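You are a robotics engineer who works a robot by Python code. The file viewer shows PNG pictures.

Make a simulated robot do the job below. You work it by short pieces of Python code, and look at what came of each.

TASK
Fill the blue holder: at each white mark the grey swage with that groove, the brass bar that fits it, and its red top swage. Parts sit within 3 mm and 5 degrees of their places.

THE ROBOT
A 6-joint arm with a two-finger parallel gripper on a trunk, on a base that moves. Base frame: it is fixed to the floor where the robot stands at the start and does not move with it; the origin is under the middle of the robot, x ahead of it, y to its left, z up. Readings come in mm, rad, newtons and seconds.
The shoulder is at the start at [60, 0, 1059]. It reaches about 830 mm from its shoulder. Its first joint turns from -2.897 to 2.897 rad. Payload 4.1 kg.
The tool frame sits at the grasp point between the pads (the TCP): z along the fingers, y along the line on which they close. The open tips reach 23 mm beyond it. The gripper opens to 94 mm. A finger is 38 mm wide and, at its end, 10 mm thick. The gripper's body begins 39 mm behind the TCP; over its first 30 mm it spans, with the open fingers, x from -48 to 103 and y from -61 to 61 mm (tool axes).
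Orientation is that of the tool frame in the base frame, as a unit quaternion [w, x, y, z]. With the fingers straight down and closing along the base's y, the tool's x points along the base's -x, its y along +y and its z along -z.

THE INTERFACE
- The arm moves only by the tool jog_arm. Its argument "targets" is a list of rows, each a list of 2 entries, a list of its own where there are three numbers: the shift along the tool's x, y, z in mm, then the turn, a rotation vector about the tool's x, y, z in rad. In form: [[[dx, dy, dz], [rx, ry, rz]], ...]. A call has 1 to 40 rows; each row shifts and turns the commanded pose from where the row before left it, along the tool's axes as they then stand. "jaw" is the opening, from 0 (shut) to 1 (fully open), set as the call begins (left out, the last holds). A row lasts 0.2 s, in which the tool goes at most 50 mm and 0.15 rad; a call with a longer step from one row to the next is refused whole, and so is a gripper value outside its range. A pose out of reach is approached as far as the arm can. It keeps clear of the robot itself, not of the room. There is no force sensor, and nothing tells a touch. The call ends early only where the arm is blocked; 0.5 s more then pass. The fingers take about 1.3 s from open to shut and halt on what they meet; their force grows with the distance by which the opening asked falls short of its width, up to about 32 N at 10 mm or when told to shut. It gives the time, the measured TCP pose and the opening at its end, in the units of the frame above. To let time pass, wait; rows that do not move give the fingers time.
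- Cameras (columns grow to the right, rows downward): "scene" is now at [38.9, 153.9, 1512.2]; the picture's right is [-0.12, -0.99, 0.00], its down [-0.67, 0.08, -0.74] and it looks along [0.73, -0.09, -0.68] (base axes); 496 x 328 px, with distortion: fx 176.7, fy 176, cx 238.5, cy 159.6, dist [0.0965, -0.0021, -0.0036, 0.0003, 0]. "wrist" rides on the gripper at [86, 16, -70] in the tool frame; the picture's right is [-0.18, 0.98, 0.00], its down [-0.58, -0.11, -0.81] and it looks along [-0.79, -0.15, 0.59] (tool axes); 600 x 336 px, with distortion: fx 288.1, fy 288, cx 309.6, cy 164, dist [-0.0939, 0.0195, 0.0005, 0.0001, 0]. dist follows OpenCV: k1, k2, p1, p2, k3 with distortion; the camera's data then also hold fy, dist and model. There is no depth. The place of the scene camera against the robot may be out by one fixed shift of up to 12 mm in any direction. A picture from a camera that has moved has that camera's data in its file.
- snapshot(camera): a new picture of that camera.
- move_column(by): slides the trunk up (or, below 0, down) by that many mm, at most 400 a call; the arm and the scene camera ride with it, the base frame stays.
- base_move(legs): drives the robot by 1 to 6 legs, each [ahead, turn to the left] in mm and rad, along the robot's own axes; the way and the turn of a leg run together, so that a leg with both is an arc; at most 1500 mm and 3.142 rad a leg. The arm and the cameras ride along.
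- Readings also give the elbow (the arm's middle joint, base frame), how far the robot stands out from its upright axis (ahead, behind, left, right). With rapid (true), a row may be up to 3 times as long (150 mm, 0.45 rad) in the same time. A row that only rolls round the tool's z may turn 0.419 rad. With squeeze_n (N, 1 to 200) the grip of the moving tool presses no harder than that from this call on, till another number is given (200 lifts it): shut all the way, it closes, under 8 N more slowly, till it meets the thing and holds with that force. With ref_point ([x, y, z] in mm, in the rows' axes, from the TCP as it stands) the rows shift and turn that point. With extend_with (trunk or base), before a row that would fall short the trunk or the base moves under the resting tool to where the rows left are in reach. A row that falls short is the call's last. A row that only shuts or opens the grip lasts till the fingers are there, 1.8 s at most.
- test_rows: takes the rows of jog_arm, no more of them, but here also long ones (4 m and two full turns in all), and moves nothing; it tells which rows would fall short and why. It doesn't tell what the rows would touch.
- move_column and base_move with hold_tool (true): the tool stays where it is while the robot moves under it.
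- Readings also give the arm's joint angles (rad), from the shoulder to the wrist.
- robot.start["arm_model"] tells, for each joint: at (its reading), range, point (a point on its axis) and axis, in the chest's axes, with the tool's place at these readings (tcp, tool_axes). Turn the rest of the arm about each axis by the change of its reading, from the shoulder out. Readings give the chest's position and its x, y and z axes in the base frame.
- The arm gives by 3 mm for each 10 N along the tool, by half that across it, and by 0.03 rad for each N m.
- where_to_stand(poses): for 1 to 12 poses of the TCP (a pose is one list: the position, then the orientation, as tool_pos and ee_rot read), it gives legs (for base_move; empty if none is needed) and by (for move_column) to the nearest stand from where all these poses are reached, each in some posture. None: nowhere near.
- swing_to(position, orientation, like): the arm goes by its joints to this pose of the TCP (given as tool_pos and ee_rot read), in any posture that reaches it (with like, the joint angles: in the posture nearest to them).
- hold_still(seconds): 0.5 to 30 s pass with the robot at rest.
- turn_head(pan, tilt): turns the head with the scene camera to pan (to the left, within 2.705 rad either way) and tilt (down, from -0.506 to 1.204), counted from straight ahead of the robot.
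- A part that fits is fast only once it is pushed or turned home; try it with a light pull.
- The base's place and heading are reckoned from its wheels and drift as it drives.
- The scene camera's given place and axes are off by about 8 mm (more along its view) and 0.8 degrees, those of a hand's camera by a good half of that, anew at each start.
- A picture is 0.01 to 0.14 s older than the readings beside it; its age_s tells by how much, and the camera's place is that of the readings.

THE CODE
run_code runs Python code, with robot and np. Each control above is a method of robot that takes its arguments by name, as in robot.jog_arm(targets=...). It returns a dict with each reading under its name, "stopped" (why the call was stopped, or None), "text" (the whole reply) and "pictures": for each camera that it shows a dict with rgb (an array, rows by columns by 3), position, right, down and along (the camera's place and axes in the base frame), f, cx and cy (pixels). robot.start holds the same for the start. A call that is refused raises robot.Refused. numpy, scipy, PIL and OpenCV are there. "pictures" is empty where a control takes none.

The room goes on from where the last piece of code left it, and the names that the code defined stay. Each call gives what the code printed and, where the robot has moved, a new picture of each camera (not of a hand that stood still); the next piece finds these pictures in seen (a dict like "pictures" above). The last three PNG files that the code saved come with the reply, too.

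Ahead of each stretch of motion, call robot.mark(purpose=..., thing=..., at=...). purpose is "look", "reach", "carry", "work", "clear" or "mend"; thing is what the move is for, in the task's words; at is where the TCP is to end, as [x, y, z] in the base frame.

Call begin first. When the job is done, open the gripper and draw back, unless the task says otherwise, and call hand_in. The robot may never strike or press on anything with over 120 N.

Request:
begin()

```text
The code runs in /workdir/runs/start0.
time: 0.0
tool_pos: [330.5, -256.2, 1192.1]
ee_rot: [0.0, 0.0, 1.0, -0.001]
grip_width: 94.1
joint angles: [0.756, -0.009, 0.0, 1.696, 0.0, 1.454, -0.756]
elbow: [86.0, -23.7, 1372.2]
trunk travel left (down, up): [-489.0, 101.0]
robot x, y, heading: [3.7, 0.7, -0.001]
stands out: [383.0, 255.0, 276.0, 316.0]
chest position: [-0.4, -0.4, 1058.4]
chest axes: [[1.0, 0.0, 0.0], [0.0, 1.0, 0.0], [0.0, 0.0, 1.0]]
head pan, tilt: [-0.126, 0.744]
at 0 s; pictures: scene, wrist
```

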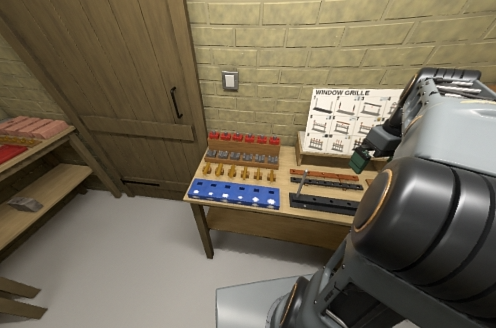

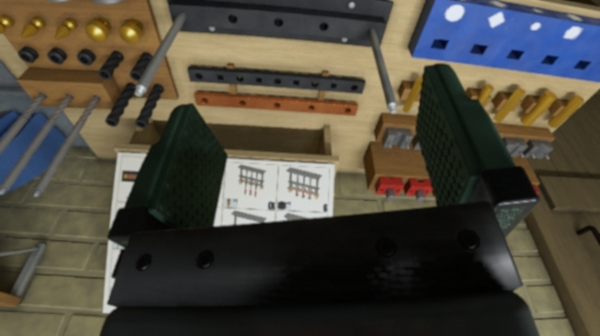

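```python
from PIL import Image
import cv2
print(robot.start.keys())
for k,v in robot.start.items():
    if k!='pictures': print(k,v)
for c,p in robot.start['pictures'].items():
    print(c,{k:v for k,v in p.items() if k!='rgb'})
def save(rgb,name,box=None,s=3):
    im=Image.fromarray(np.asarray(rgb).astype(np.uint8))
    if box: im=im.crop(box)
    im=im.resize((int(im.width*s),int(im.height*s)),Image.LANCZOS); im.save(name)
save(robot.start['pictures']['scene']['rgb'],'a.png',(170,110,320,230),8)
save(robot.start['pictures']['wrist']['rgb'],'b.png',(350,0,600,220),5)
```

```text
dict_keys(['stopped', 'text', 'time', 'tool_pos', 'ee_rot', 'grip_width', 'joint angles', 'elbow', 'trunk travel left (down, up)', 'robot x, y, heading', 'stands out', 'chest position', 'chest axes', 'head pan, tilt', 'pictures', 'arm_model'])
stopped None
text time: 0.0
tool_pos: [330.5, -256.2, 1192.1]
ee_rot: [0.0, 0.0, 1.0, -0.001]
grip_width: 94.1
joint angles: [0.756, -0.009, 0.0, 1.696, 0.0, 1.454, -0.756]
elbow: [86.0, -23.7, 1372.2]
trunk travel left (down, up): [-489.0, 101.0]
robot x, y, heading: [3.7, 0.7, -0.001]
stands out: [383.0, 255.0, 276.0, 316.0]
chest position: [-0.4, -0.4, 1058.4]
chest axes: [[1.0, 0.0, 0.0], [0.0, 1.0, 0.0], [0.0, 0.0, 1.0]]
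head pan, tilt: [-0.126, 0.744]
time 0.0
tool_pos [330.5, -256.2, 1192.1]
ee_rot [0.0, 0.0, 1.0, -0.001]
grip_width 94.1
joint angles [0.756, -0.009, 0.0, 1.696, 0.0, 1.454, -0.756]
elbow [86.0, -23.7, 1372.2]
trunk travel left (down, up) [-489.0, 101.0]
robot x, y, heading [3.7, 0.7, -0.001]
stands out [383.0, 255.0, 276.0, 316.0]
chest position [-0.4, -0.4, 1058.4]
chest axes [[1.0, 0.0, 0.0], [0.0, 1.0, 0.0], [0.0, 0.0, 1.0]]
head pan, tilt [-0.126, 0.744]
arm_model {'at': [0.75643, -0.0096, 0.0, 1.69733, 0.0, 1.45386, -0.75643], 'range': [[-2.86234, 2.86234], [-1.46608, 2.05949], [0.0, 0.0], [0.03491, 2.56563], [-2.86234, 2.86234], [-2.00713, 2.00713], [-3.00197, 3.00197]], 'point': [[60.0, 0.0, -160.8], [60.0, 0.0, 0.1], [59.4, 0.6, 93.7], [84.2, -22.8, 312.6], [165.1, -99.2, 336.0], [330.6, -255.4, 309.2], [330.6, -255.4, 239.2]], 'axis': [[0.0, 0.0, -1.0], [0.6864, 0.7272, 0.0], [0.0, 0.0, 0.0], [0.6864, 0.7272, 0.0], [0.7223, -0.6817, -0.1167], [0.6864, 0.7272, -0.0001], [-0.0001, 0.0, -1.0]], 'slides': [False, False, False, False, False, False, False], 'tcp': [330.6, -255.4, 132.2], 'tool_axes': [[-1.0, 0.0, 0.0001], [0.0, 1.0, 0.0], [-0.0001, 0.0, -1.0]]}
scene {'position': array([  38.9,  153.9, 1512.2]), 'right': array([-0.1246, -0.9922,  0.    ]), 'down': array([-0.6716,  0.0843, -0.7361]), 'along': array([ 0.7304, -0.0917, -0.6769]), 'f': 176.7, 'cx': 238.5, 'cy': 159.6, 'fy': 176.0, 'dist': array([ 0.0965, -0.0021, -0.0036,  0.0003,  0.    ]), 'model': 'radial', 'age_s': 0.024}
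wrist {'position': array([ 244.7, -238.9, 1260.6]), 'right': array([1.847e-01, 9.828e-01, 7.000e-04]), 'down': array([ 0.5805, -0.1097,  0.8069]), 'along': array([ 0.793 , -0.1486, -0.5907]), 'f': 288.1, 'cx': 309.6, 'cy': 164.0, 'fy': 288.0, 'dist': array([-0.0939,  0.0195,  0.0005,  0.0001,  0.    ]), 'model': 'radial', 'age_s': 0.021}
at 0 s; pictures: a.png, b.png
```

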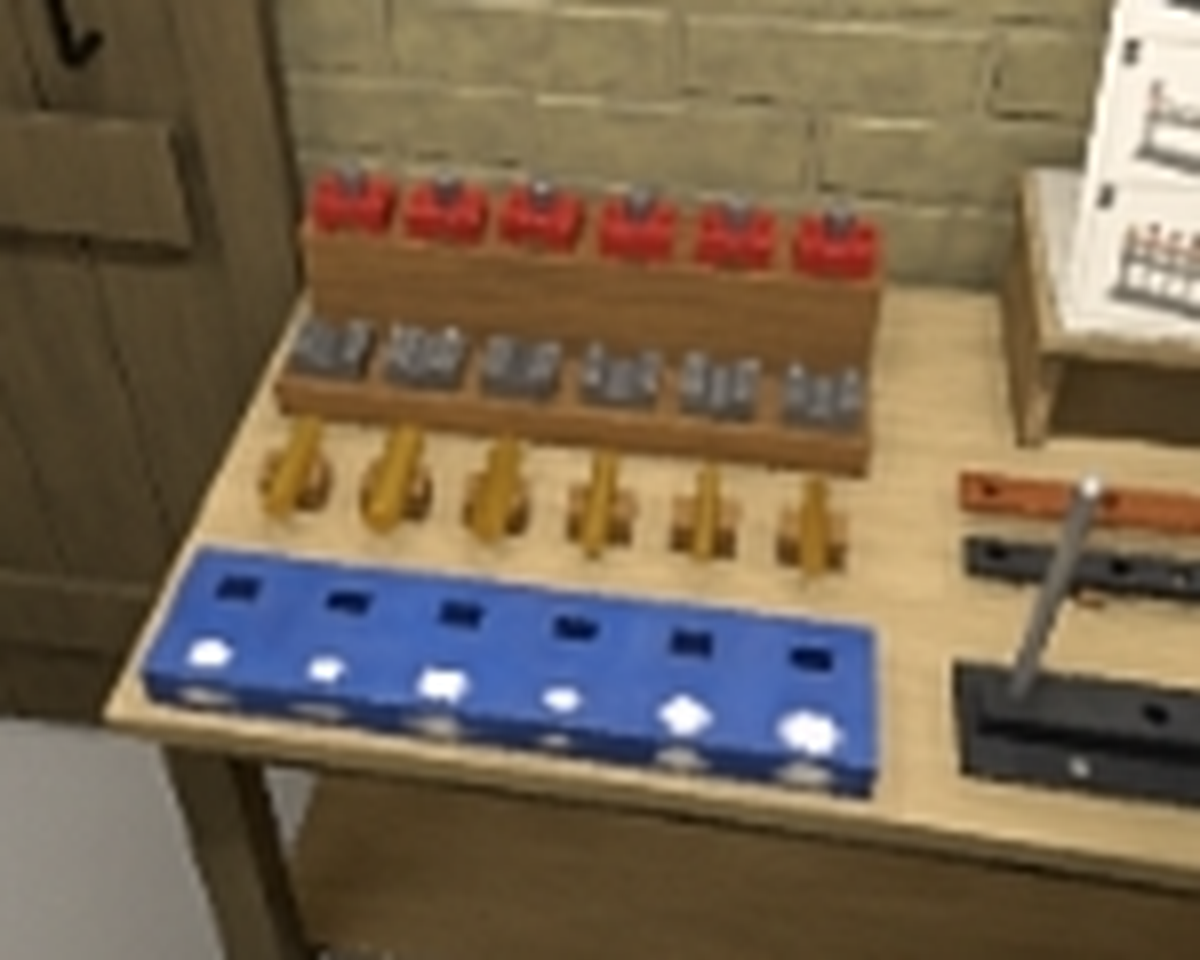

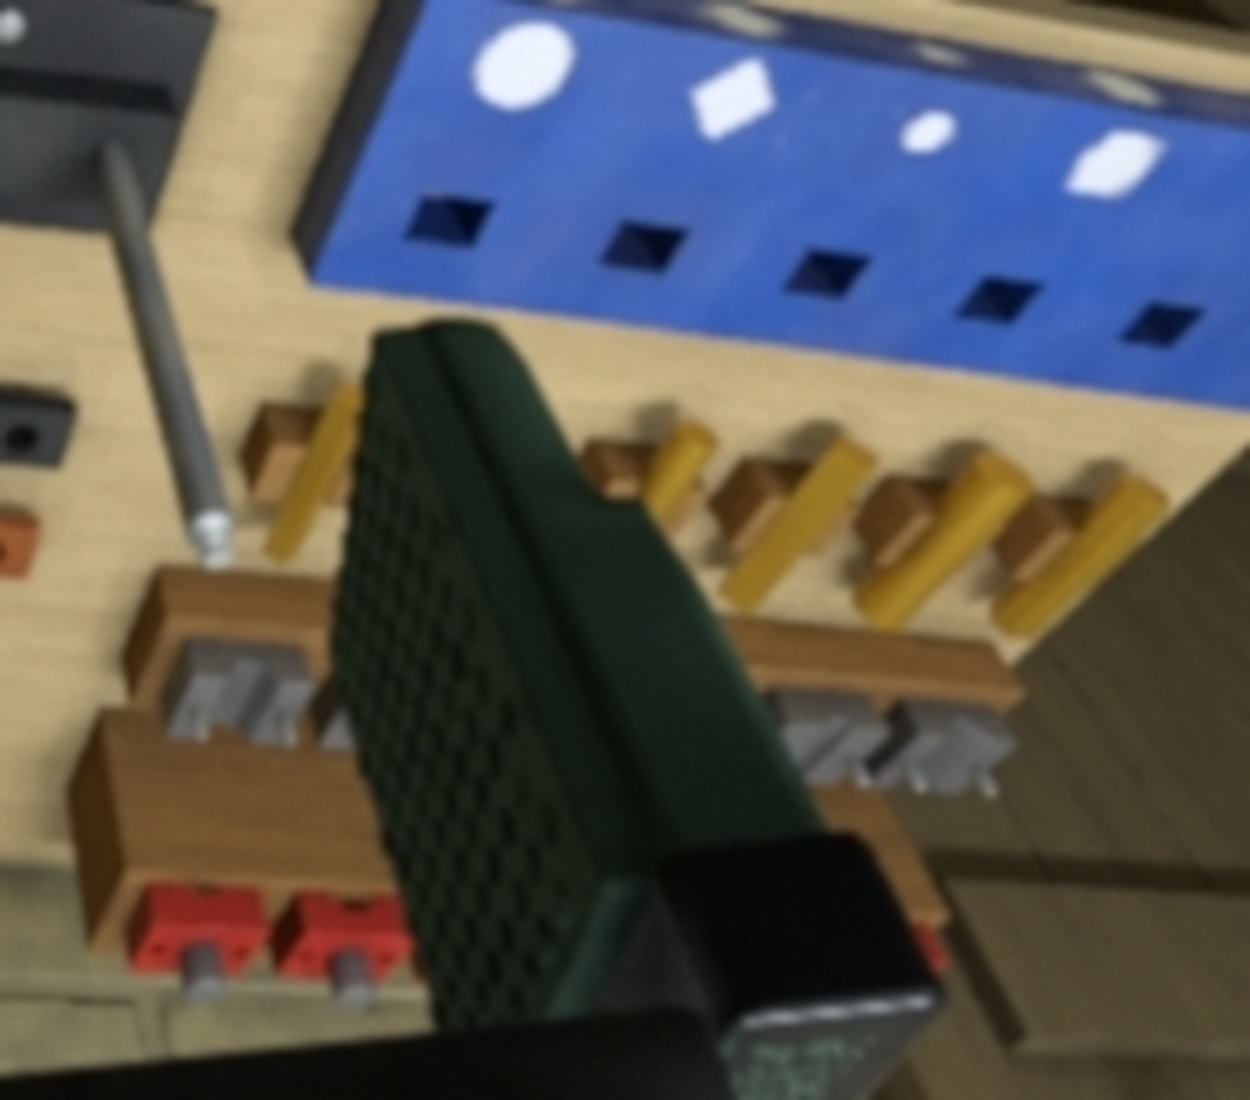

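```python
from scipy.spatial.transform import Rotation as Rot
from scipy.optimize import least_squares
np.set_printoptions(precision=3,suppress=True,linewidth=150)
def KD(p):
    return np.array([[p['f'],0,p['cx']],[0,p['fy'],p['cy']],[0,0,1.]]),np.array(p['dist'],float)
def Rc(p):
    M=np.array([p['right'],p['down'],p['along']],float).T
    U,_,V=np.linalg.svd(M); return U@V
def ray(p,uv):
    K,D=KD(p)
    n=cv2.undistortPointsIter(np.array(uv,float).reshape(-1,1,2),K,D,None,None,(3,50,1e-9)).reshape(-1,2)
    d=np.c_[n,np.ones(len(n))]@Rc(p).T
    d/=np.linalg.norm(d,axis=1)[:,None]
    return d[0] if np.ndim(uv)==1 else d
def proj(p,X):
    K,D=KD(p); X=np.array(X,float); Y=(X.reshape(-1,3)-p['position'])@Rc(p)
    uv=cv2.projectPoints(Y,np.zeros(3),np.zeros(3),K,D)[0].reshape(-1,2)
    return uv[0] if X.ndim==1 else uv
def onz(p,uv,z):
    d=ray(p,uv); o=np.array(p['position'])
    if d.ndim==1: return o+d*(z-o[2])/d[2]
    return o+d*((z-o[2])/d[:,2])[:,None]
def tri(obs):
    A=np.zeros((3,3));b=np.zeros(3)
    for p,uv in obs:
        d=ray(p,uv);M=np.eye(3)-np.outer(d,d);A+=M;b+=M@p['position']
    X=np.linalg.solve(A,b)
    return X,[float(np.round(np.linalg.norm(np.cross(X-p['position'],ray(p,uv))),1)) for p,uv in obs]
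S0=robot.start['pictures']['scene'];W0=robot.start['pictures']['wrist']
s=lambda x,y:(170+x/8-.5,110+y/8-.5); w=lambda x,y:(350+x/5-.5,y/5-.5)
for n,a,b in [('hole6',(812,658),(450,222)),('hole5',(692,643),(644,247)),('hole4',(575,628),(827,273)),('hole3',(461,614),(999,300)),('hole2',(348,602),(1162,325)),
 ('mark6',(810,733),(524,66)),('mark5',(685,715),(733,100)),('mark4',(561,699),(928,132)),('mark3',(443,684),(1115,165)),('corner',(876,628),(313,281)),
 ('rod top',(1090,487),(212,545)),('red6knob',(838,212),(205,988)),('red5knob',(738,203),(352,995)),('grey6',(823,385),(240,705)),('bar6 far',(817,480),(280,553)),('bar1 near',(278,508),(1140,492)),('bar1 far',(310,422),(1015,622))]:
    print(n,*tri([(S0,s(*a)),(W0,w(*b))]))
```

```text
hole6 [543.72  -68.429 813.267] [0.2, 0.2]
hole5 [562.975   1.627 814.294] [0.3, 0.3]
hole4 [582.422  71.36  815.482] [0.4, 0.4]
hole3 [601.792 140.512 816.802] [0.9, 0.9]
hole2 [621.217 210.077 816.997] [1.6, 1.6]
mark6 [490.8   -53.038 813.798] [0.3, 0.3]
mark5 [510.171  16.54  816.215] [0.1, 0.1]
mark4 [530.529  86.841 815.892] [0.1, 0.1]
mark3 [548.623 155.206 819.143] [0.9, 0.9]
corner [ 561.076 -113.521  812.855] [0.3, 0.3]
rod top [ 510.109 -181.64   986.572] [2.3, 2.3]
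red6knob [ 858.424 -158.439  920.941] [5.0, 5.0]
red5knob [875.69  -88.571 923.239] [4.8, 4.8]
grey6 [ 764.884 -132.884  833.399] [0.9, 0.9]
bar6 far [ 698.787 -114.338  805.809] [1.2, 1.2]
bar1 near [717.093 256.012 809.158] [2.5, 2.5]
bar1 far [791.908 234.008 814.34 ] [0.6, 0.6]
at 0 s; pictures: none, as the robot has not moved
```

```python
th=np.radians(-15.5); U=np.array([np.cos(th),np.sin(th),0]);V=np.array([-np.sin(th),np.cos(th),0])
uvz=lambda X:np.array([X@U,X@V,X[2]])
xyz=lambda u,v,z:u*U+v*V+np.array([0,0,z])
for z in (775,785,795): print('edge',z,uvz(onz(S0,s(105,712),z)),uvz(onz(S0,s(1190,865),z)), 'back',uvz(onz(S0,s(950,290),z)))
print('leg',uvz(onz(S0,(210,258),0)))
for z in (100,200,250,300,350,400): print(z,'shelf',uvz(onz(S0,(210,229),z)),uvz(onz(S0,(335,249),z)),'base',onz(S0,(216,289),z),onz(S0,(310,276),z))
save(S0['rgb'],'a.png',(150,170,400,328),5)
def Rtool(yaw,tilt=0):
    R0=np.array([[-1,0,0],[0,1,0],[0,0,-1.]])
    return Rot.from_euler('z',yaw).as_matrix()@Rot.from_euler('y',-tilt).as_matrix()@R0
def quat(R):
    q=Rot.from_matrix(R).as_quat(); return [float(q[3]),float(q[0]),float(q[1]),float(q[2])]
print(Rtool(th,0.3))
for t in (0,0.2,0.35):
    P=[list(map(float,xyz(u,v,z)))+quat(Rtool(th,t)) for u,z in((542,840),(542,950),(872,890),(872,950)) for v in (78,442)]
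    print(t,robot.where_to_stand(poses=P)['text'])
```

```text
edge 775 [468.242 505.7   775.   ] [ 461.143 -131.49   775.   ] back [972.891 -33.636 775.   ]
edge 785 [461.841 500.993 785.   ] [ 454.838 -127.554  785.   ] back [959.645 -31.027 785.   ]
edge 795 [455.44  496.286 795.   ] [ 448.533 -123.617  795.   ] back [946.398 -28.418 795.   ]
leg [473.256 451.356   0.   ]
100 shelf [647.681 489.883 100.   ] [ 647.435 -465.413  100.   ] base [359.134 258.949 100.   ] [ 356.769 -366.682  100.   ]
200 shelf [601.56  466.432 200.   ] [ 601.331 -421.219  200.   ] base [336.458 251.51  200.   ] [ 334.26  -329.819  200.   ]
250 shelf [578.499 454.706 250.   ] [ 578.279 -399.122  250.   ] base [325.12  247.791 250.   ] [ 323.006 -311.388  250.   ]
300 shelf [555.438 442.98  300.   ] [ 555.227 -377.024  300.   ] base [313.782 244.071 300.   ] [ 311.752 -292.956  300.   ]
350 shelf [532.378 431.254 350.   ] [ 532.175 -354.927  350.   ] base [302.444 240.352 350.   ] [ 300.497 -274.524  350.   ]
400 shelf [509.317 419.528 400.   ] [ 509.123 -332.83   400.   ] base [291.105 236.633 400.   ] [ 289.243 -256.093  400.   ]
[[-0.921  0.267  0.285]
 [ 0.255  0.964 -0.079]
 [-0.296  0.    -0.955]]
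0 legs: [[0.0, 0.197], [382.4, 0.0], [0.0, 0.326]]
by: -200.0
0.2 legs: [[0.0, 0.464], [335.4, 0.0], [0.0, -0.202]]
by: 100.0
0.35 legs: [[0.0, 0.464], [335.4, 0.0], [0.0, -0.202]]
by: 100.0
at 0 s; pictures: scene, wrist, a.png
```

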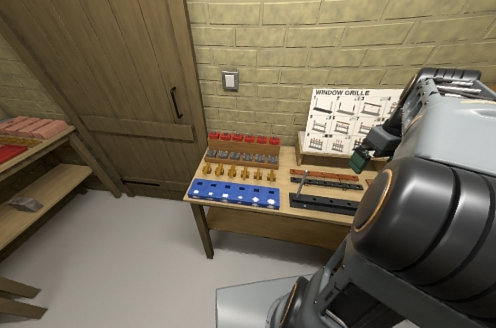

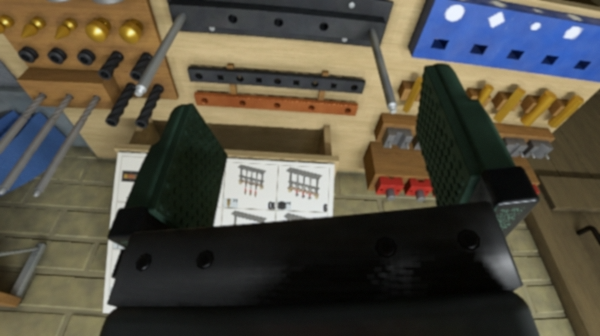

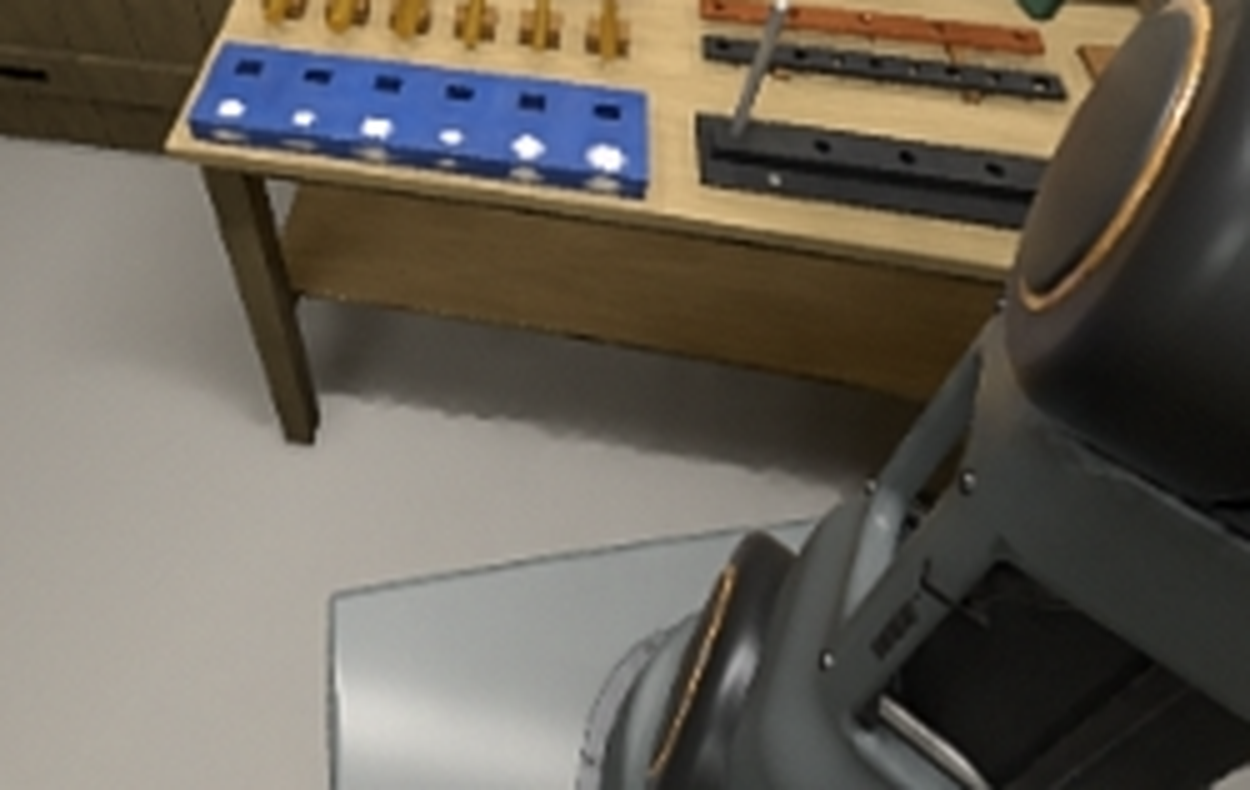

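```python
robot.mark(purpose="reach",thing="blue holder and its parts",at=[474.,-127.,1192.])
r=robot.base_move(legs=[[0,1.126],[153,0],[181,-1.396]])
print(r['text'])
S1=robot.snapshot(camera='scene')['pictures']['scene'];W1=robot.snapshot(camera='wrist')['pictures']['wrist']
print({k:v for k,v in S1.items() if k!='rgb'})
save(S1['rgb'],'a.png',(170,110,370,270),6)
```

```text
time: 7.8
tool_pos: [456.2, -116.0, 1190.6]
ee_rot: [0.0, 0.134, 0.991, 0.0]
grip_width: 94.1
joint angles: [0.757, -0.01, 0.0, 1.7, 0.0, 1.452, -0.756]
elbow: [279.7, 171.4, 1369.9]
trunk travel left (down, up): [-489.0, 101.0]
robot x, y, heading: [205.6, 219.8, -0.267]
stands out: [383.0, 264.0, 276.0, 316.0]
chest position: [204.3, 218.1, 1058.0]
chest axes: [[0.9643, -0.2647, 0.0], [0.2647, 0.9643, -0.0001], [0.0, 0.0001, 1.0]]
head pan, tilt: [-0.126, 0.744]
{'position': array([ 283. ,  355.5, 1512.2]), 'right': array([-0.383, -0.924,  0.   ]), 'down': array([-0.625,  0.259, -0.736]), 'along': array([ 0.68 , -0.282, -0.677]), 'f': 176.7, 'cx': 238.5, 'cy': 159.6, 'fy': 176.0, 'dist': array([ 0.097, -0.002, -0.004,  0.   ,  0.   ]), 'model': 'radial', 'age_s': 0.045}
at 8 s; pictures: scene, wrist, a.png
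```

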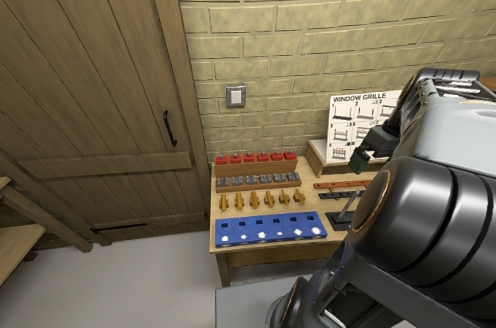

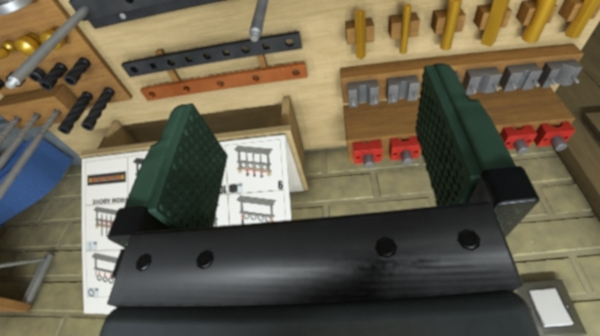

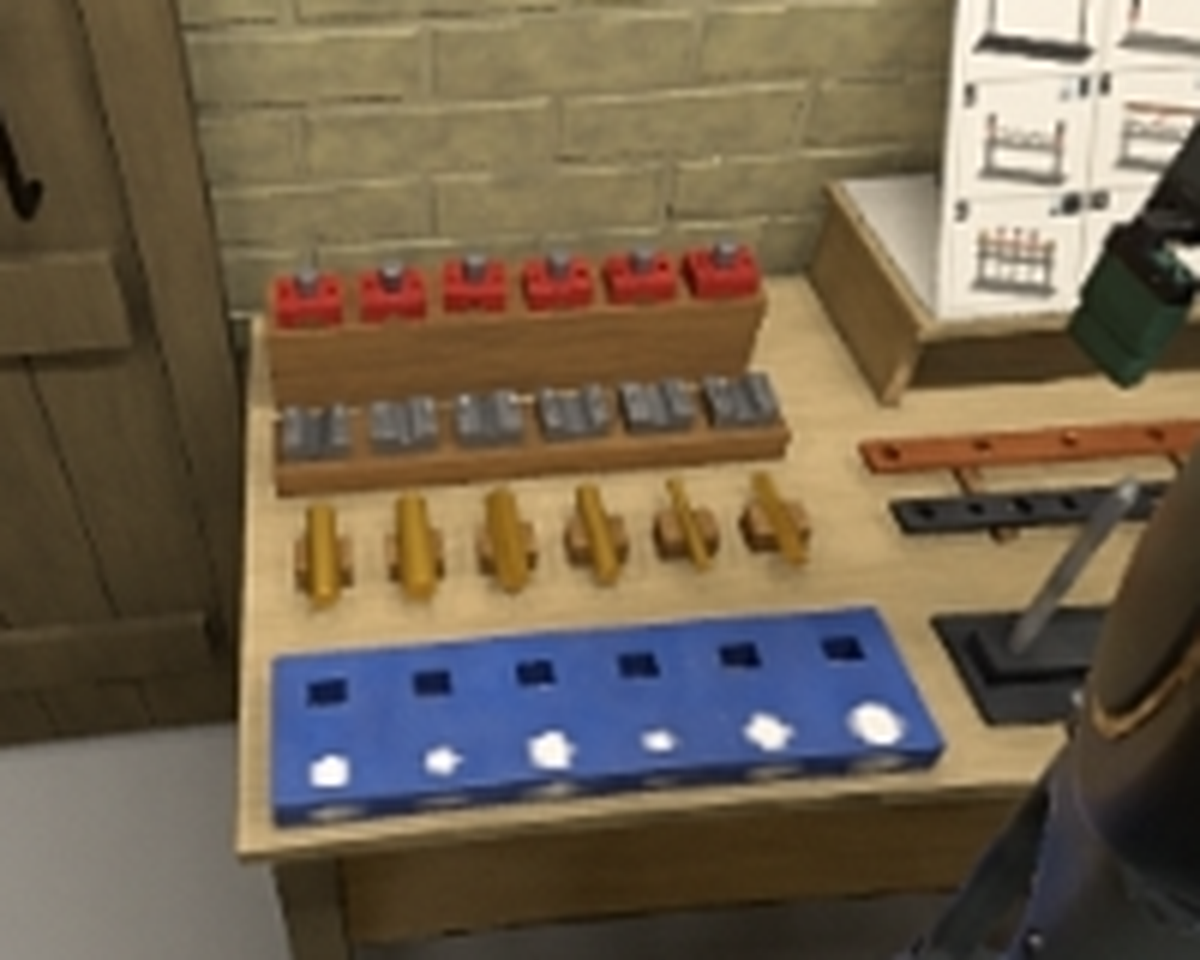

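```python
save(W1['rgb'],'a.png',(330,0,600,180),5)
def avg(cam,n=6):
    ps=[robot.snapshot(camera=cam)['pictures'][cam] for _ in range(n)]
    p=dict(ps[-1]); p['rgb']=np.mean([q['rgb'].astype(float) for q in ps],0); return p
W1=avg('wrist');S1=avg('scene')
save(W1['rgb'],'b.png',(330,0,600,180),5)
save(S1['rgb'],'c.png',(205,145,335,255),9)
print(robot.hold_still.__doc__, [m for m in dir(robot) if not m.startswith('_')])
```

```text
None ['Refused', 'start']
at 8 s; pictures: a.png, b.png, c.png
```

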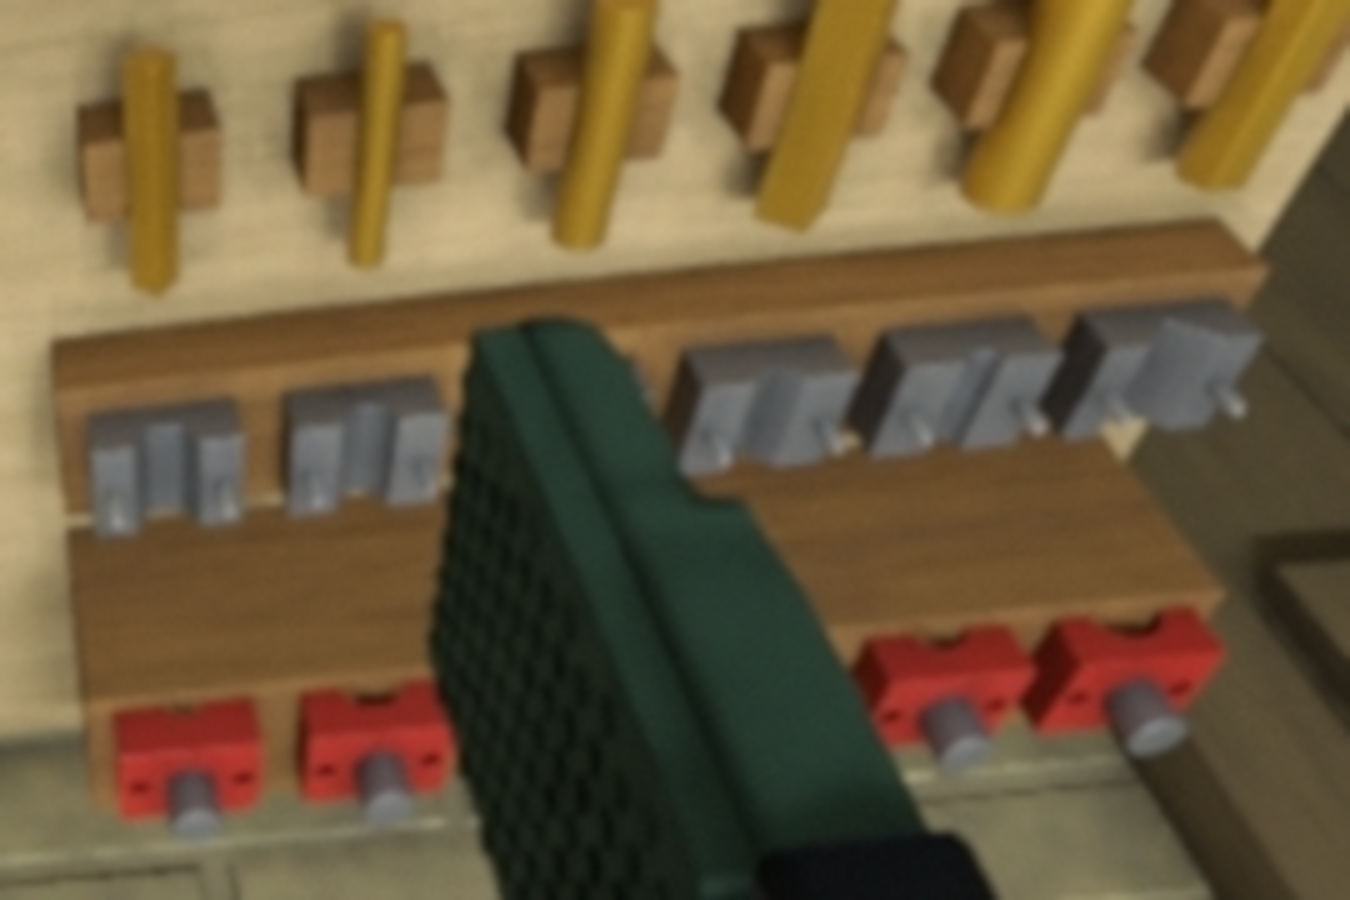

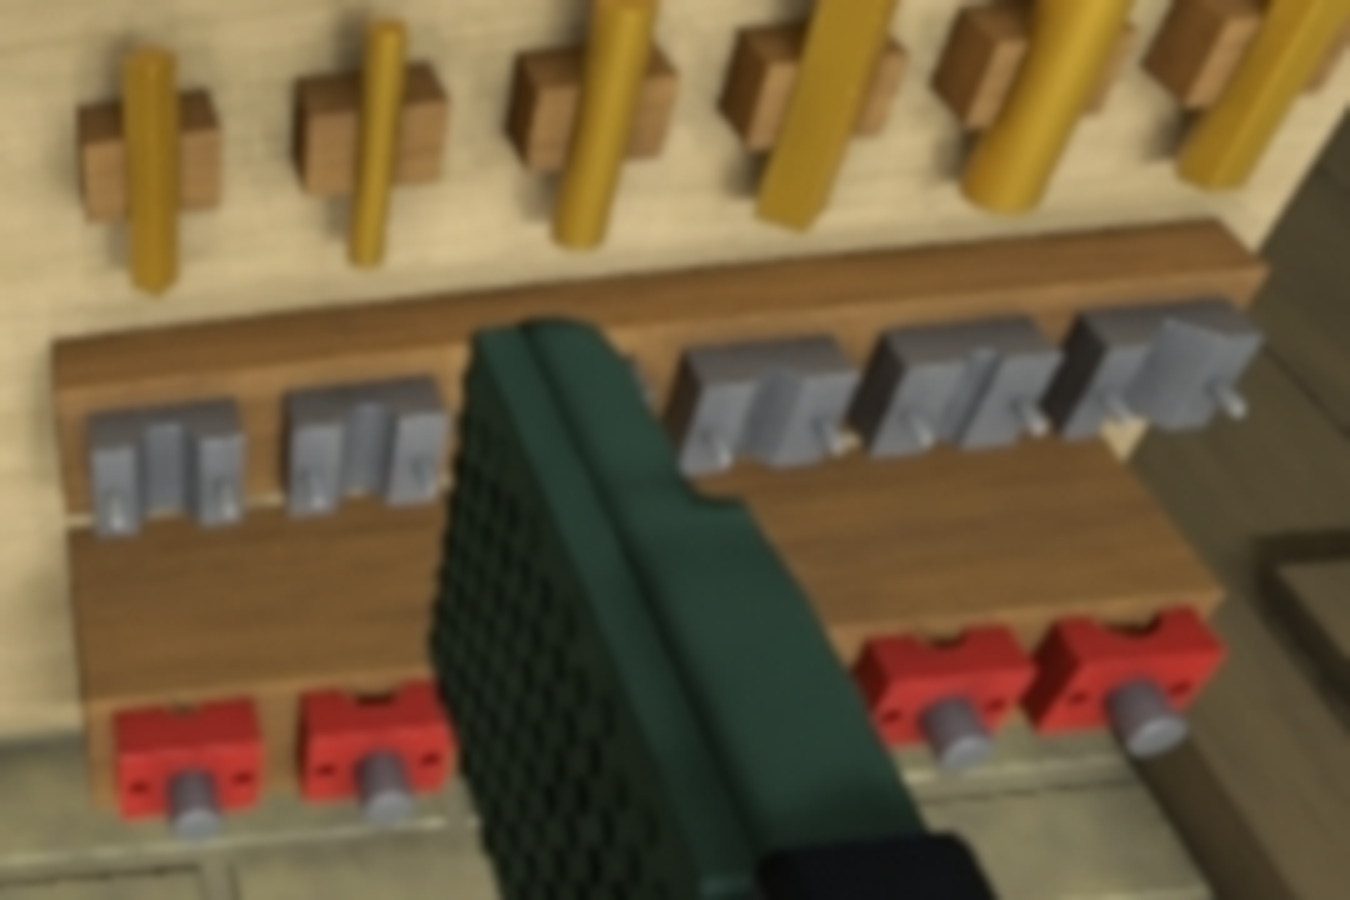

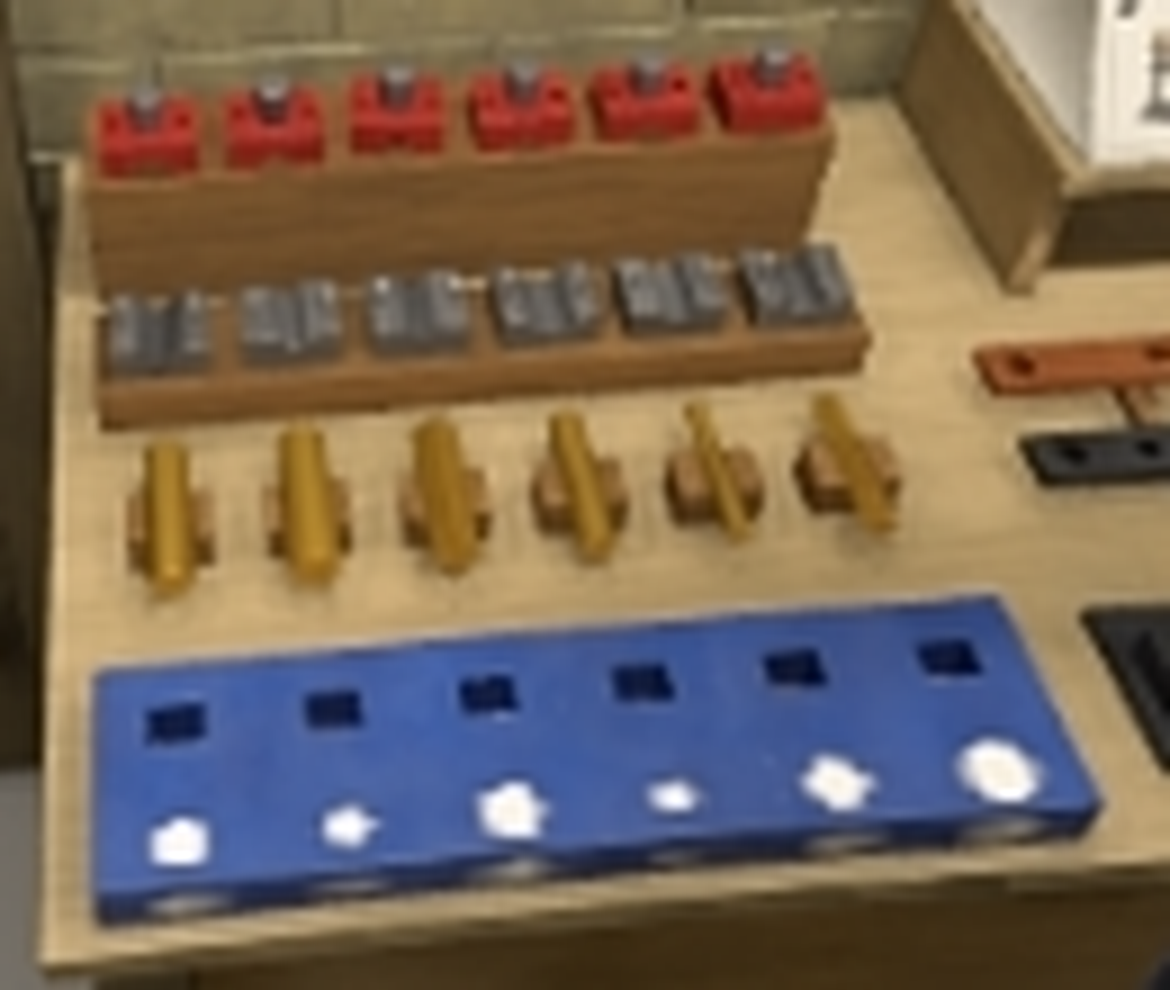

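```python
import time
s=lambda x,y:(205+x/9-.5,145+y/9-.5); w=lambda x,y:(330+x/5-.5,y/5-.5)
for n,a,b in [('knob6',(773,60),(196,820)),('knob5',(648,67),(388,803)),('knob2',(273,90),(965,748)),('knob1',(147,99),(1155,733)),
 ('redrack FL top',(90,190),(1225,597)),('redrack FR top',(835,132),(85,697)),('greyrack FL top',(100,395),(1270,268)),('greyrack FR top',(872,338),(58,390)),('greyrack FL bot',(103,430),(1215,220)),('greyrack FR bot',(862,368),(52,342)),
 ('bar6 far',(825,398),(155,290)),('bar6 near',(882,520),(148,62)),('bar5 near',(738,528),(387,32)),('bar5 far',(694,407),(365,263)),('bar4 far',(565,415),(578,245)),('g6 top FR',(853,305),(92,445)),('g1 top FL',(110,355),(1262,335))]:
    X,e=tri([(S1,s(*a)),(W1,w(*b))]); print(n,uvz(X),e)
for i,a in enumerate([(176,723),(334,709),(489,695),(643,682),(795,668),(948,659)]): print('hole',i+1,uvz(onz(S1,s(*a),815)))
print(r['tool_pos'],r['ee_rot'])
```

```text
knob6 [859.833  59.44  915.06 ] [4.3, 4.3]
knob5 [858.457 134.57  918.355] [3.8, 3.8]
knob2 [855.15  353.442 925.512] [2.6, 2.6]
knob1 [853.685 424.238 928.357] [3.2, 3.2]
redrack FL top [828.691 460.434 885.87 ] [3.4, 3.4]
redrack FR top [839.549  19.601 866.225] [0.1, 0.1]
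greyrack FL top [732.208 463.299 818.898] [0.5, 0.5]
greyrack FR top [733.297  23.285 801.887] [0.4, 0.4]
greyrack FL bot [735.151 464.543 783.525] [0.3, 0.3]
greyrack FR bot [731.494  23.152 775.234] [1.5, 1.5]
bar6 far [698.378  62.767 797.095] [0.2, 0.2]
bar6 near [613.111  65.254 801.685] [2.7, 2.7]
bar5 near [614.87  140.324 803.472] [3.0, 3.0]
bar5 far [697.493 137.821 800.663] [0.5, 0.5]
bar4 far [696.984 211.285 806.363] [0.2, 0.2]
g6 top FR [746.127  33.706 819.394] [1.0, 1.0]
g1 top FL [744.651 455.962 838.506] [1.6, 1.6]
hole 1 [541.202 433.463 815.   ]
hole 2 [538.898 360.755 815.   ]
hole 3 [537.182 288.373 815.   ]
hole 4 [535.459 215.825 815.   ]
hole 5 [534.73  143.591 815.   ]
hole 6 [531.924  71.73  815.   ]
[456.2, -116.0, 1190.6] [0.0, 0.134, 0.991, 0.0]
at 8 s; pictures: none, as the robot has not moved
```

```python
def Rq(q): return Rot.from_quat([q[1],q[2],q[3],q[0]]).as_matrix()
Rt0=Rtool(0.0)
# nominal camera mount in tool frame
RM=Rt0.T@Rc(W0); print(RM.T)
Rt1=Rc(W1)@RM.T; print(Rot.from_matrix(Rt1@Rt0.T).as_rotvec(), W1['position'], Rt1.T@(W1['position']-np.array(r['tool_pos'])))
PM=np.array([86.,16,-70])
def camat(p,R):
    c=dict(W1); M=R@RM; c['position']=p+R@PM; c['right'],c['down'],c['along']=M.T; return c
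def preview(poses,name):
    ims=[]
    for p,R in poses:
        c=camat(p,R); im=np.ascontiguousarray(W1['rgb'].astype(np.uint8))
        for k in range(6):
            v=433-72.3*k
            for u,z,col in ((482,815,(255,255,255)),(537,815,(0,0,255)),(614,803,(255,255,0)),(698,803,(255,255,0)),(765,830,(0,255,255)),(850,890,(255,0,255))):
                q=proj(c,xyz(u,v,z)); cv2.circle(im,(int(q[0]),int(q[1])),5,col,-1)
        ims.append(im)
    Image.fromarray(np.vstack([np.hstack(ims[i:i+2]) for i in range(0,len(ims),2)])).save(name)
preview([(xyz(445,265,1030),Rtool(th)),(xyz(470,240,1070),Rtool(th)),(xyz(450,265,980),Rtool(th)),(xyz(560,265,950),Rtool(th)),(xyz(640,265,940),Rtool(th,.2)),(xyz(700,265,950),Rtool(th,.2))],'a.png')
```

```text
[[-0.185  0.983 -0.001]
 [-0.58  -0.11  -0.807]
 [-0.793 -0.149  0.591]]
[-0.001  0.001 -0.269] [ 376.9  -76.7 1260.7] [ 86.976  16.768 -70.007]
Traceback (most recent call last):
  File "code7", line 20, in <module>
    preview([(xyz(445,265,1030),Rtool(th)),(xyz(470,240,1070),Rtool(th)),(xyz(450,265,980),Rtool(th)),(xyz(560,265,950),Rtool(th)),(xyz(640,265,940),Rtool(th,.2)),(xyz(700,265,950),Rtool(th,.2))],'a.png')
    ~~~~~~~^^^^^^^^^^^^^^^^^^^^^^^^^^^^^^^^^^^^^^^^^^^^^^^^^^^^^^^^^^^^^^^^^^^^^^^^^^^^^^^^^^^^^^^^^^^^^^^^^^^^^^^^^^^^^^^^^^^^^^^^^^^^^^^^^^^^^^^^^^^^^^^^^^^^^^^^^^^^^^^^^^^^^^^^^^^^^^^^^^^^^^^^^^^^^^^^^
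  File "code7", line 17, in preview
    q=proj(c,xyz(u,v,z)); cv2.circle(im,(int(q[0]),int(q[1])),5,col,-1)
                          ~~~~~~~~~~^^^^^^^^^^^^^^^^^^^^^^^^^^^^^^^^^^^
cv2.error: OpenCV(4.12.0) :-1: error: (-5:Bad argument) in function 'circle'
> Overload resolution failed:
>  - Can't parse 'center'. Sequence item with index 0 has a wrong type
>  - Can't parse 'center'. Sequence item with index 0 has a wrong type
at 8 s; pictures: none, as the robot has not moved
```

```python
RM=np.array([[-0.1847,0.9828,0],[-0.5805,-0.1091,-0.8069],[-0.7930,-0.1490,0.5907]]).T
_u,_,_v=np.linalg.svd(RM);RM=_u@_v
def preview(poses,name):
    ims=[]
    for p,R in poses:
        c=camat(p,R); im=np.ascontiguousarray(W1['rgb'].astype(np.uint8))
        for k in range(6):
            v=433-72.3*k
            for u,z,col in ((482,815,(255,255,255)),(537,815,(0,0,255)),(614,803,(255,255,0)),(698,803,(255,255,0)),(765,830,(0,255,255)),(850,890,(255,0,255))):
                q=proj(c,xyz(u,v,z))
                if np.abs(q).max()<2000: cv2.circle(im,(int(q[0]),int(q[1])),5,col,-1)
        ims.append(im)
    Image.fromarray(np.vstack([np.hstack(ims[i:i+2]) for i in range(0,len(ims),2)])).save(name)
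preview([(xyz(445,265,1030),Rtool(th)),(xyz(470,200,1070),Rtool(th,.1)),(xyz(460,265,980),Rtool(th,.15)),(xyz(560,265,950),Rtool(th,.15)),(xyz(640,265,940),Rtool(th,.3)),(xyz(700,265,950),Rtool(th,.3))],'a.png')
```

```text
at 8 s; pictures: a.png
```

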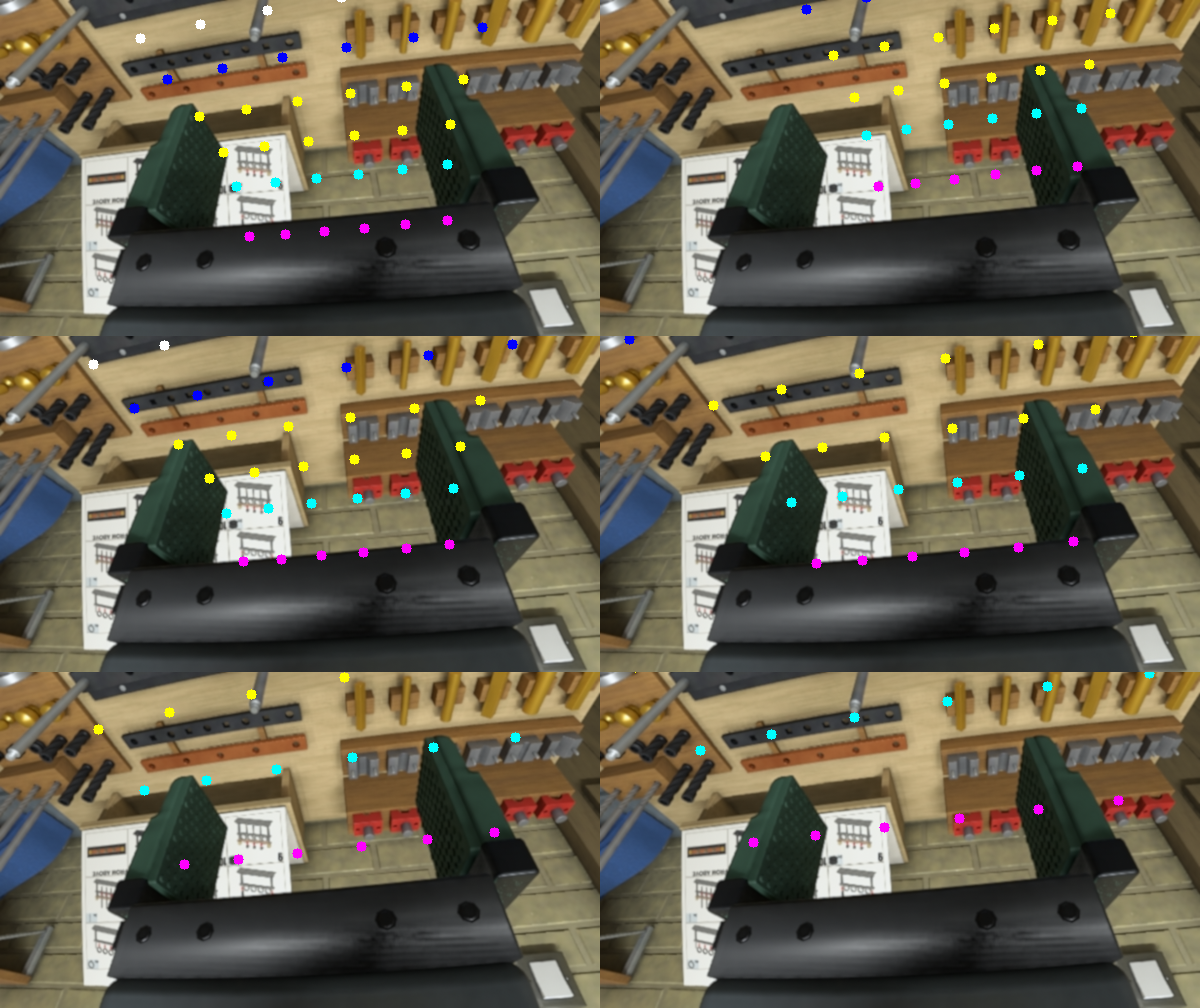

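```python
from scipy.spatial.transform import Slerp
CMD={'p':W1['position']-Rtool(-0.269)@PM,'R':Rtool(-0.269)}
print(CMD['p'],uvz(CMD['p']))
def mkpath(wps,vmax=42.,wmax=0.12,blend=25.,vend=None,acc=14.):
    """wps: list of (p,R[,vmax]); returns list of poses sampled per row, corners rounded"""
    P=[CMD['p']]+[np.array(w[0],float) for w in wps]; Rs=[CMD['R']]+[w[1] for w in wps]
    vs=[w[2] if len(w)>2 else vmax for w in wps]
    L=[max(np.linalg.norm(P[i+1]-P[i]),Rot.from_matrix(Rs[i].T@Rs[i+1]).magnitude()*vmax/wmax,1e-3) for i in range(len(wps))]
    S=np.r_[0,np.cumsum(L)]; sl=Slerp(S,Rot.from_matrix(np.array(Rs))); P=np.array(P)
    lin=lambda s:np.array([np.interp(s,S,P[:,k]) for k in range(3)])
    def pos(s):
        for i in range(1,len(S)-1):
            b=min(blend,L[i-1]*.5,L[i]*.5)
            if abs(s-S[i])<b:
                t=(s-S[i]+b)/(2*b); return (1-t)**2*lin(S[i]-b)+2*t*(1-t)*P[i]+t*t*lin(S[i]+b)
        return lin(s)
    g=np.linspace(0,S[-1],800); ds=g[1]
    v=np.array([vs[min(np.searchsorted(S,x,'right')-1,len(vs)-1)] for x in g],float)
    v[0]=min(v[0],5);v[-1]=min(v[-1],3)
    for i in range(1,len(g)): v[i]=min(v[i],np.sqrt(v[i-1]**2+2*acc*ds))
    for i in range(len(g)-2,-1,-1): v[i]=min(v[i],np.sqrt(v[i+1]**2+2*acc*ds))
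    T=np.r_[0,np.cumsum(ds/(.5*(v[1:]+v[:-1])))]; n=max(1,int(np.ceil(T[-1])))
    ss=np.interp(np.arange(1,n+1)/n*T[-1],T,g); ss[-1]=S[-1]
    return [(pos(x),sl(min(x,S[-1])).as_matrix()) for x in ss]
def torows(path):
    p,R=CMD['p'],CMD['R'];rows=[]
    for q,Q in path:
        rows.append([[float(x) for x in R.T@(q-p)],[float(x) for x in Rot.from_matrix(R.T@Q).as_rotvec()]]);p,R=q,Q
    return rows
LOG=[]
def go(wps,jaw=None,pre=0,post=0,squeeze=None,quiet=False,**k):
    path=mkpath(wps,**k) if wps else []
    Z=[[0.,0.,0.],[0.,0.,0.]]
    rows=[Z]*pre+torows(path)+[Z]*post
    kw={}
    if jaw is not None: kw['jaw']=float(jaw)
    if squeeze is not None: kw['squeeze_n']=squeeze
    r=robot.jog_arm(targets=rows,**kw)
    if path: CMD['p'],CMD['R']=path[-1]
    e=np.array(r['tool_pos'])-CMD['p']; er=Rot.from_matrix(Rq(r['ee_rot'])@CMD['R'].T).as_rotvec()
    LOG.append((CMD['p'].copy(),CMD['R'].copy(),r))
    if not quiet or r['stopped']: print(len(rows),'rows t',r['time'],'cmd',uvz(CMD['p']).round(1),'err',uvz(e).round(1),uvz(er).round(4),'grip',r['grip_width'],'stopped',r['stopped'],'trunk',r['chest position'])
    return r
def test(wps,**k): return robot.test_rows(targets=torows(mkpath(wps,**k)))['text']
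preview([(xyz(450,320,980),Rtool(th,-.17)),(xyz(460,300,1000),Rtool(th,-.2)),(xyz(450,330,950),Rtool(th,-.15)),(xyz(560,330,930),Rtool(th,0.05))],'a.png')
print(test([(xyz(455,310,985),Rtool(th,-.18))]))
```

```text
[ 455.555 -114.981 1190.7  ] [ 469.714   10.943 1190.7  ]
every row is in reach
at 8 s; pictures: scene, wrist, a.png
```

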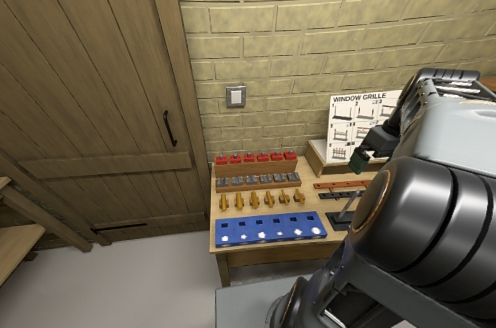

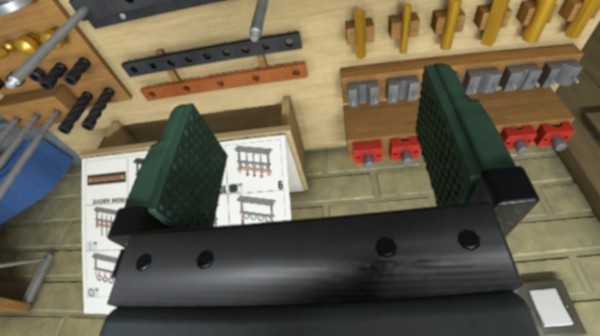

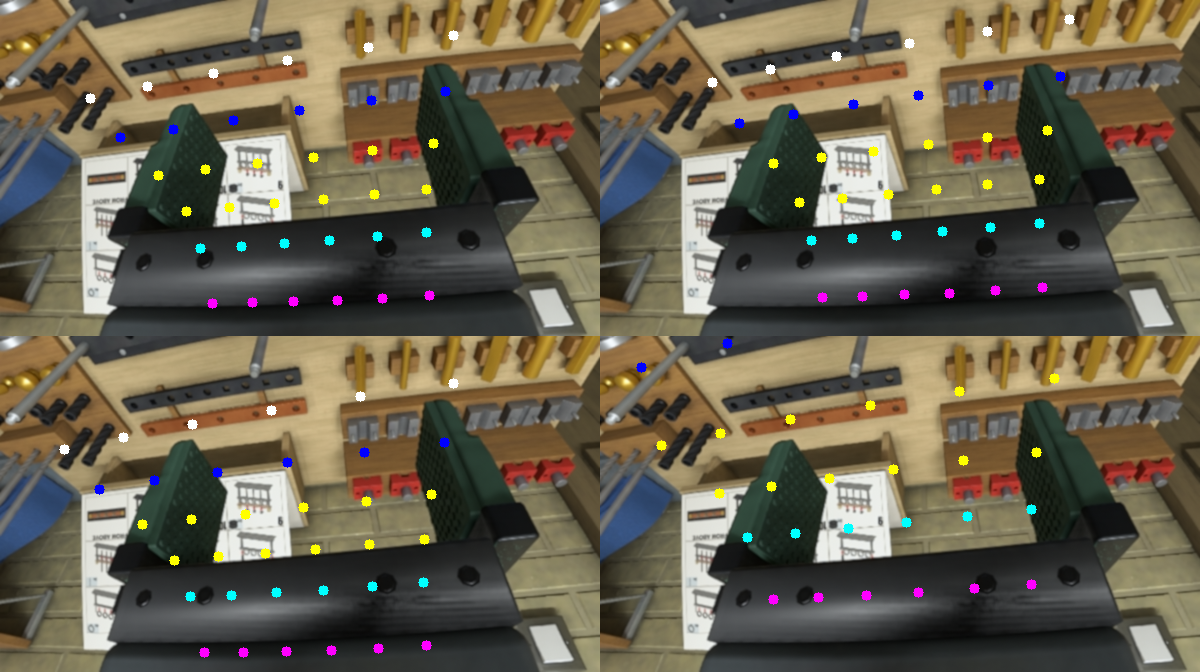

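```python
VW={'W1':W1}
def look(name,n=4):
    p=avg('wrist',n); p['cmd']=(CMD['p'].copy(),CMD['R'].copy()); VW[name]=p
    Rt=Rc(p)@RM.T; pt=p['position']-Rt@PM
    print(name,'cam-derived tcp',uvz(pt).round(2),'minus cmd',uvz(pt-CMD['p']).round(2),uvz(Rot.from_matrix(Rt@CMD['R'].T).as_rotvec()).round(4))
    return p
robot.mark(purpose="reach",thing="grey swage",at=list(map(float,xyz(455,290,975))))
r=go([(xyz(455,290,975),Rtool(th,-.09))]); print(r['text'])
p=look('A'); save(p['rgb'],'a.png',(0,0,600,230),3)
```

```text
11 rows t 10.4 cmd [455. 290. 975.] err [ 1.5 -0.2  0.8] [0.001 0.005 0.001] grip 94.1 stopped None trunk [204.1, 218.0, 1058.0]
time: 10.4
tool_pos: [517.4, 157.3, 975.8]
ee_rot: [-0.047, 0.134, 0.99, 0.007]
grip_width: 94.1
joint angles: [-0.087, -0.058, 0.0, 2.447, 0.01, 0.846, 0.08]
elbow: [282.1, 198.9, 1372.8]
joints allow a turn about the tool's z of: [2.793, -2.967]
trunk travel left (down, up): [-489.0, 101.0]
robot x, y, heading: [205.5, 219.8, -0.267]
stands out: [381.0, 264.0, 276.0, 268.0]
chest position: [204.1, 218.0, 1058.0]
chest axes: [[0.9643, -0.2648, 0.0001], [0.2648, 0.9643, 0.0], [-0.0001, 0.0, 1.0]]
head pan, tilt: [-0.126, 0.744]
A cam-derived tcp [455.36 289.28 974.19] minus cmd [ 0.36 -0.72 -0.81] [0.    0.005 0.001]
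at 10 s; pictures: scene, wrist, a.png
```

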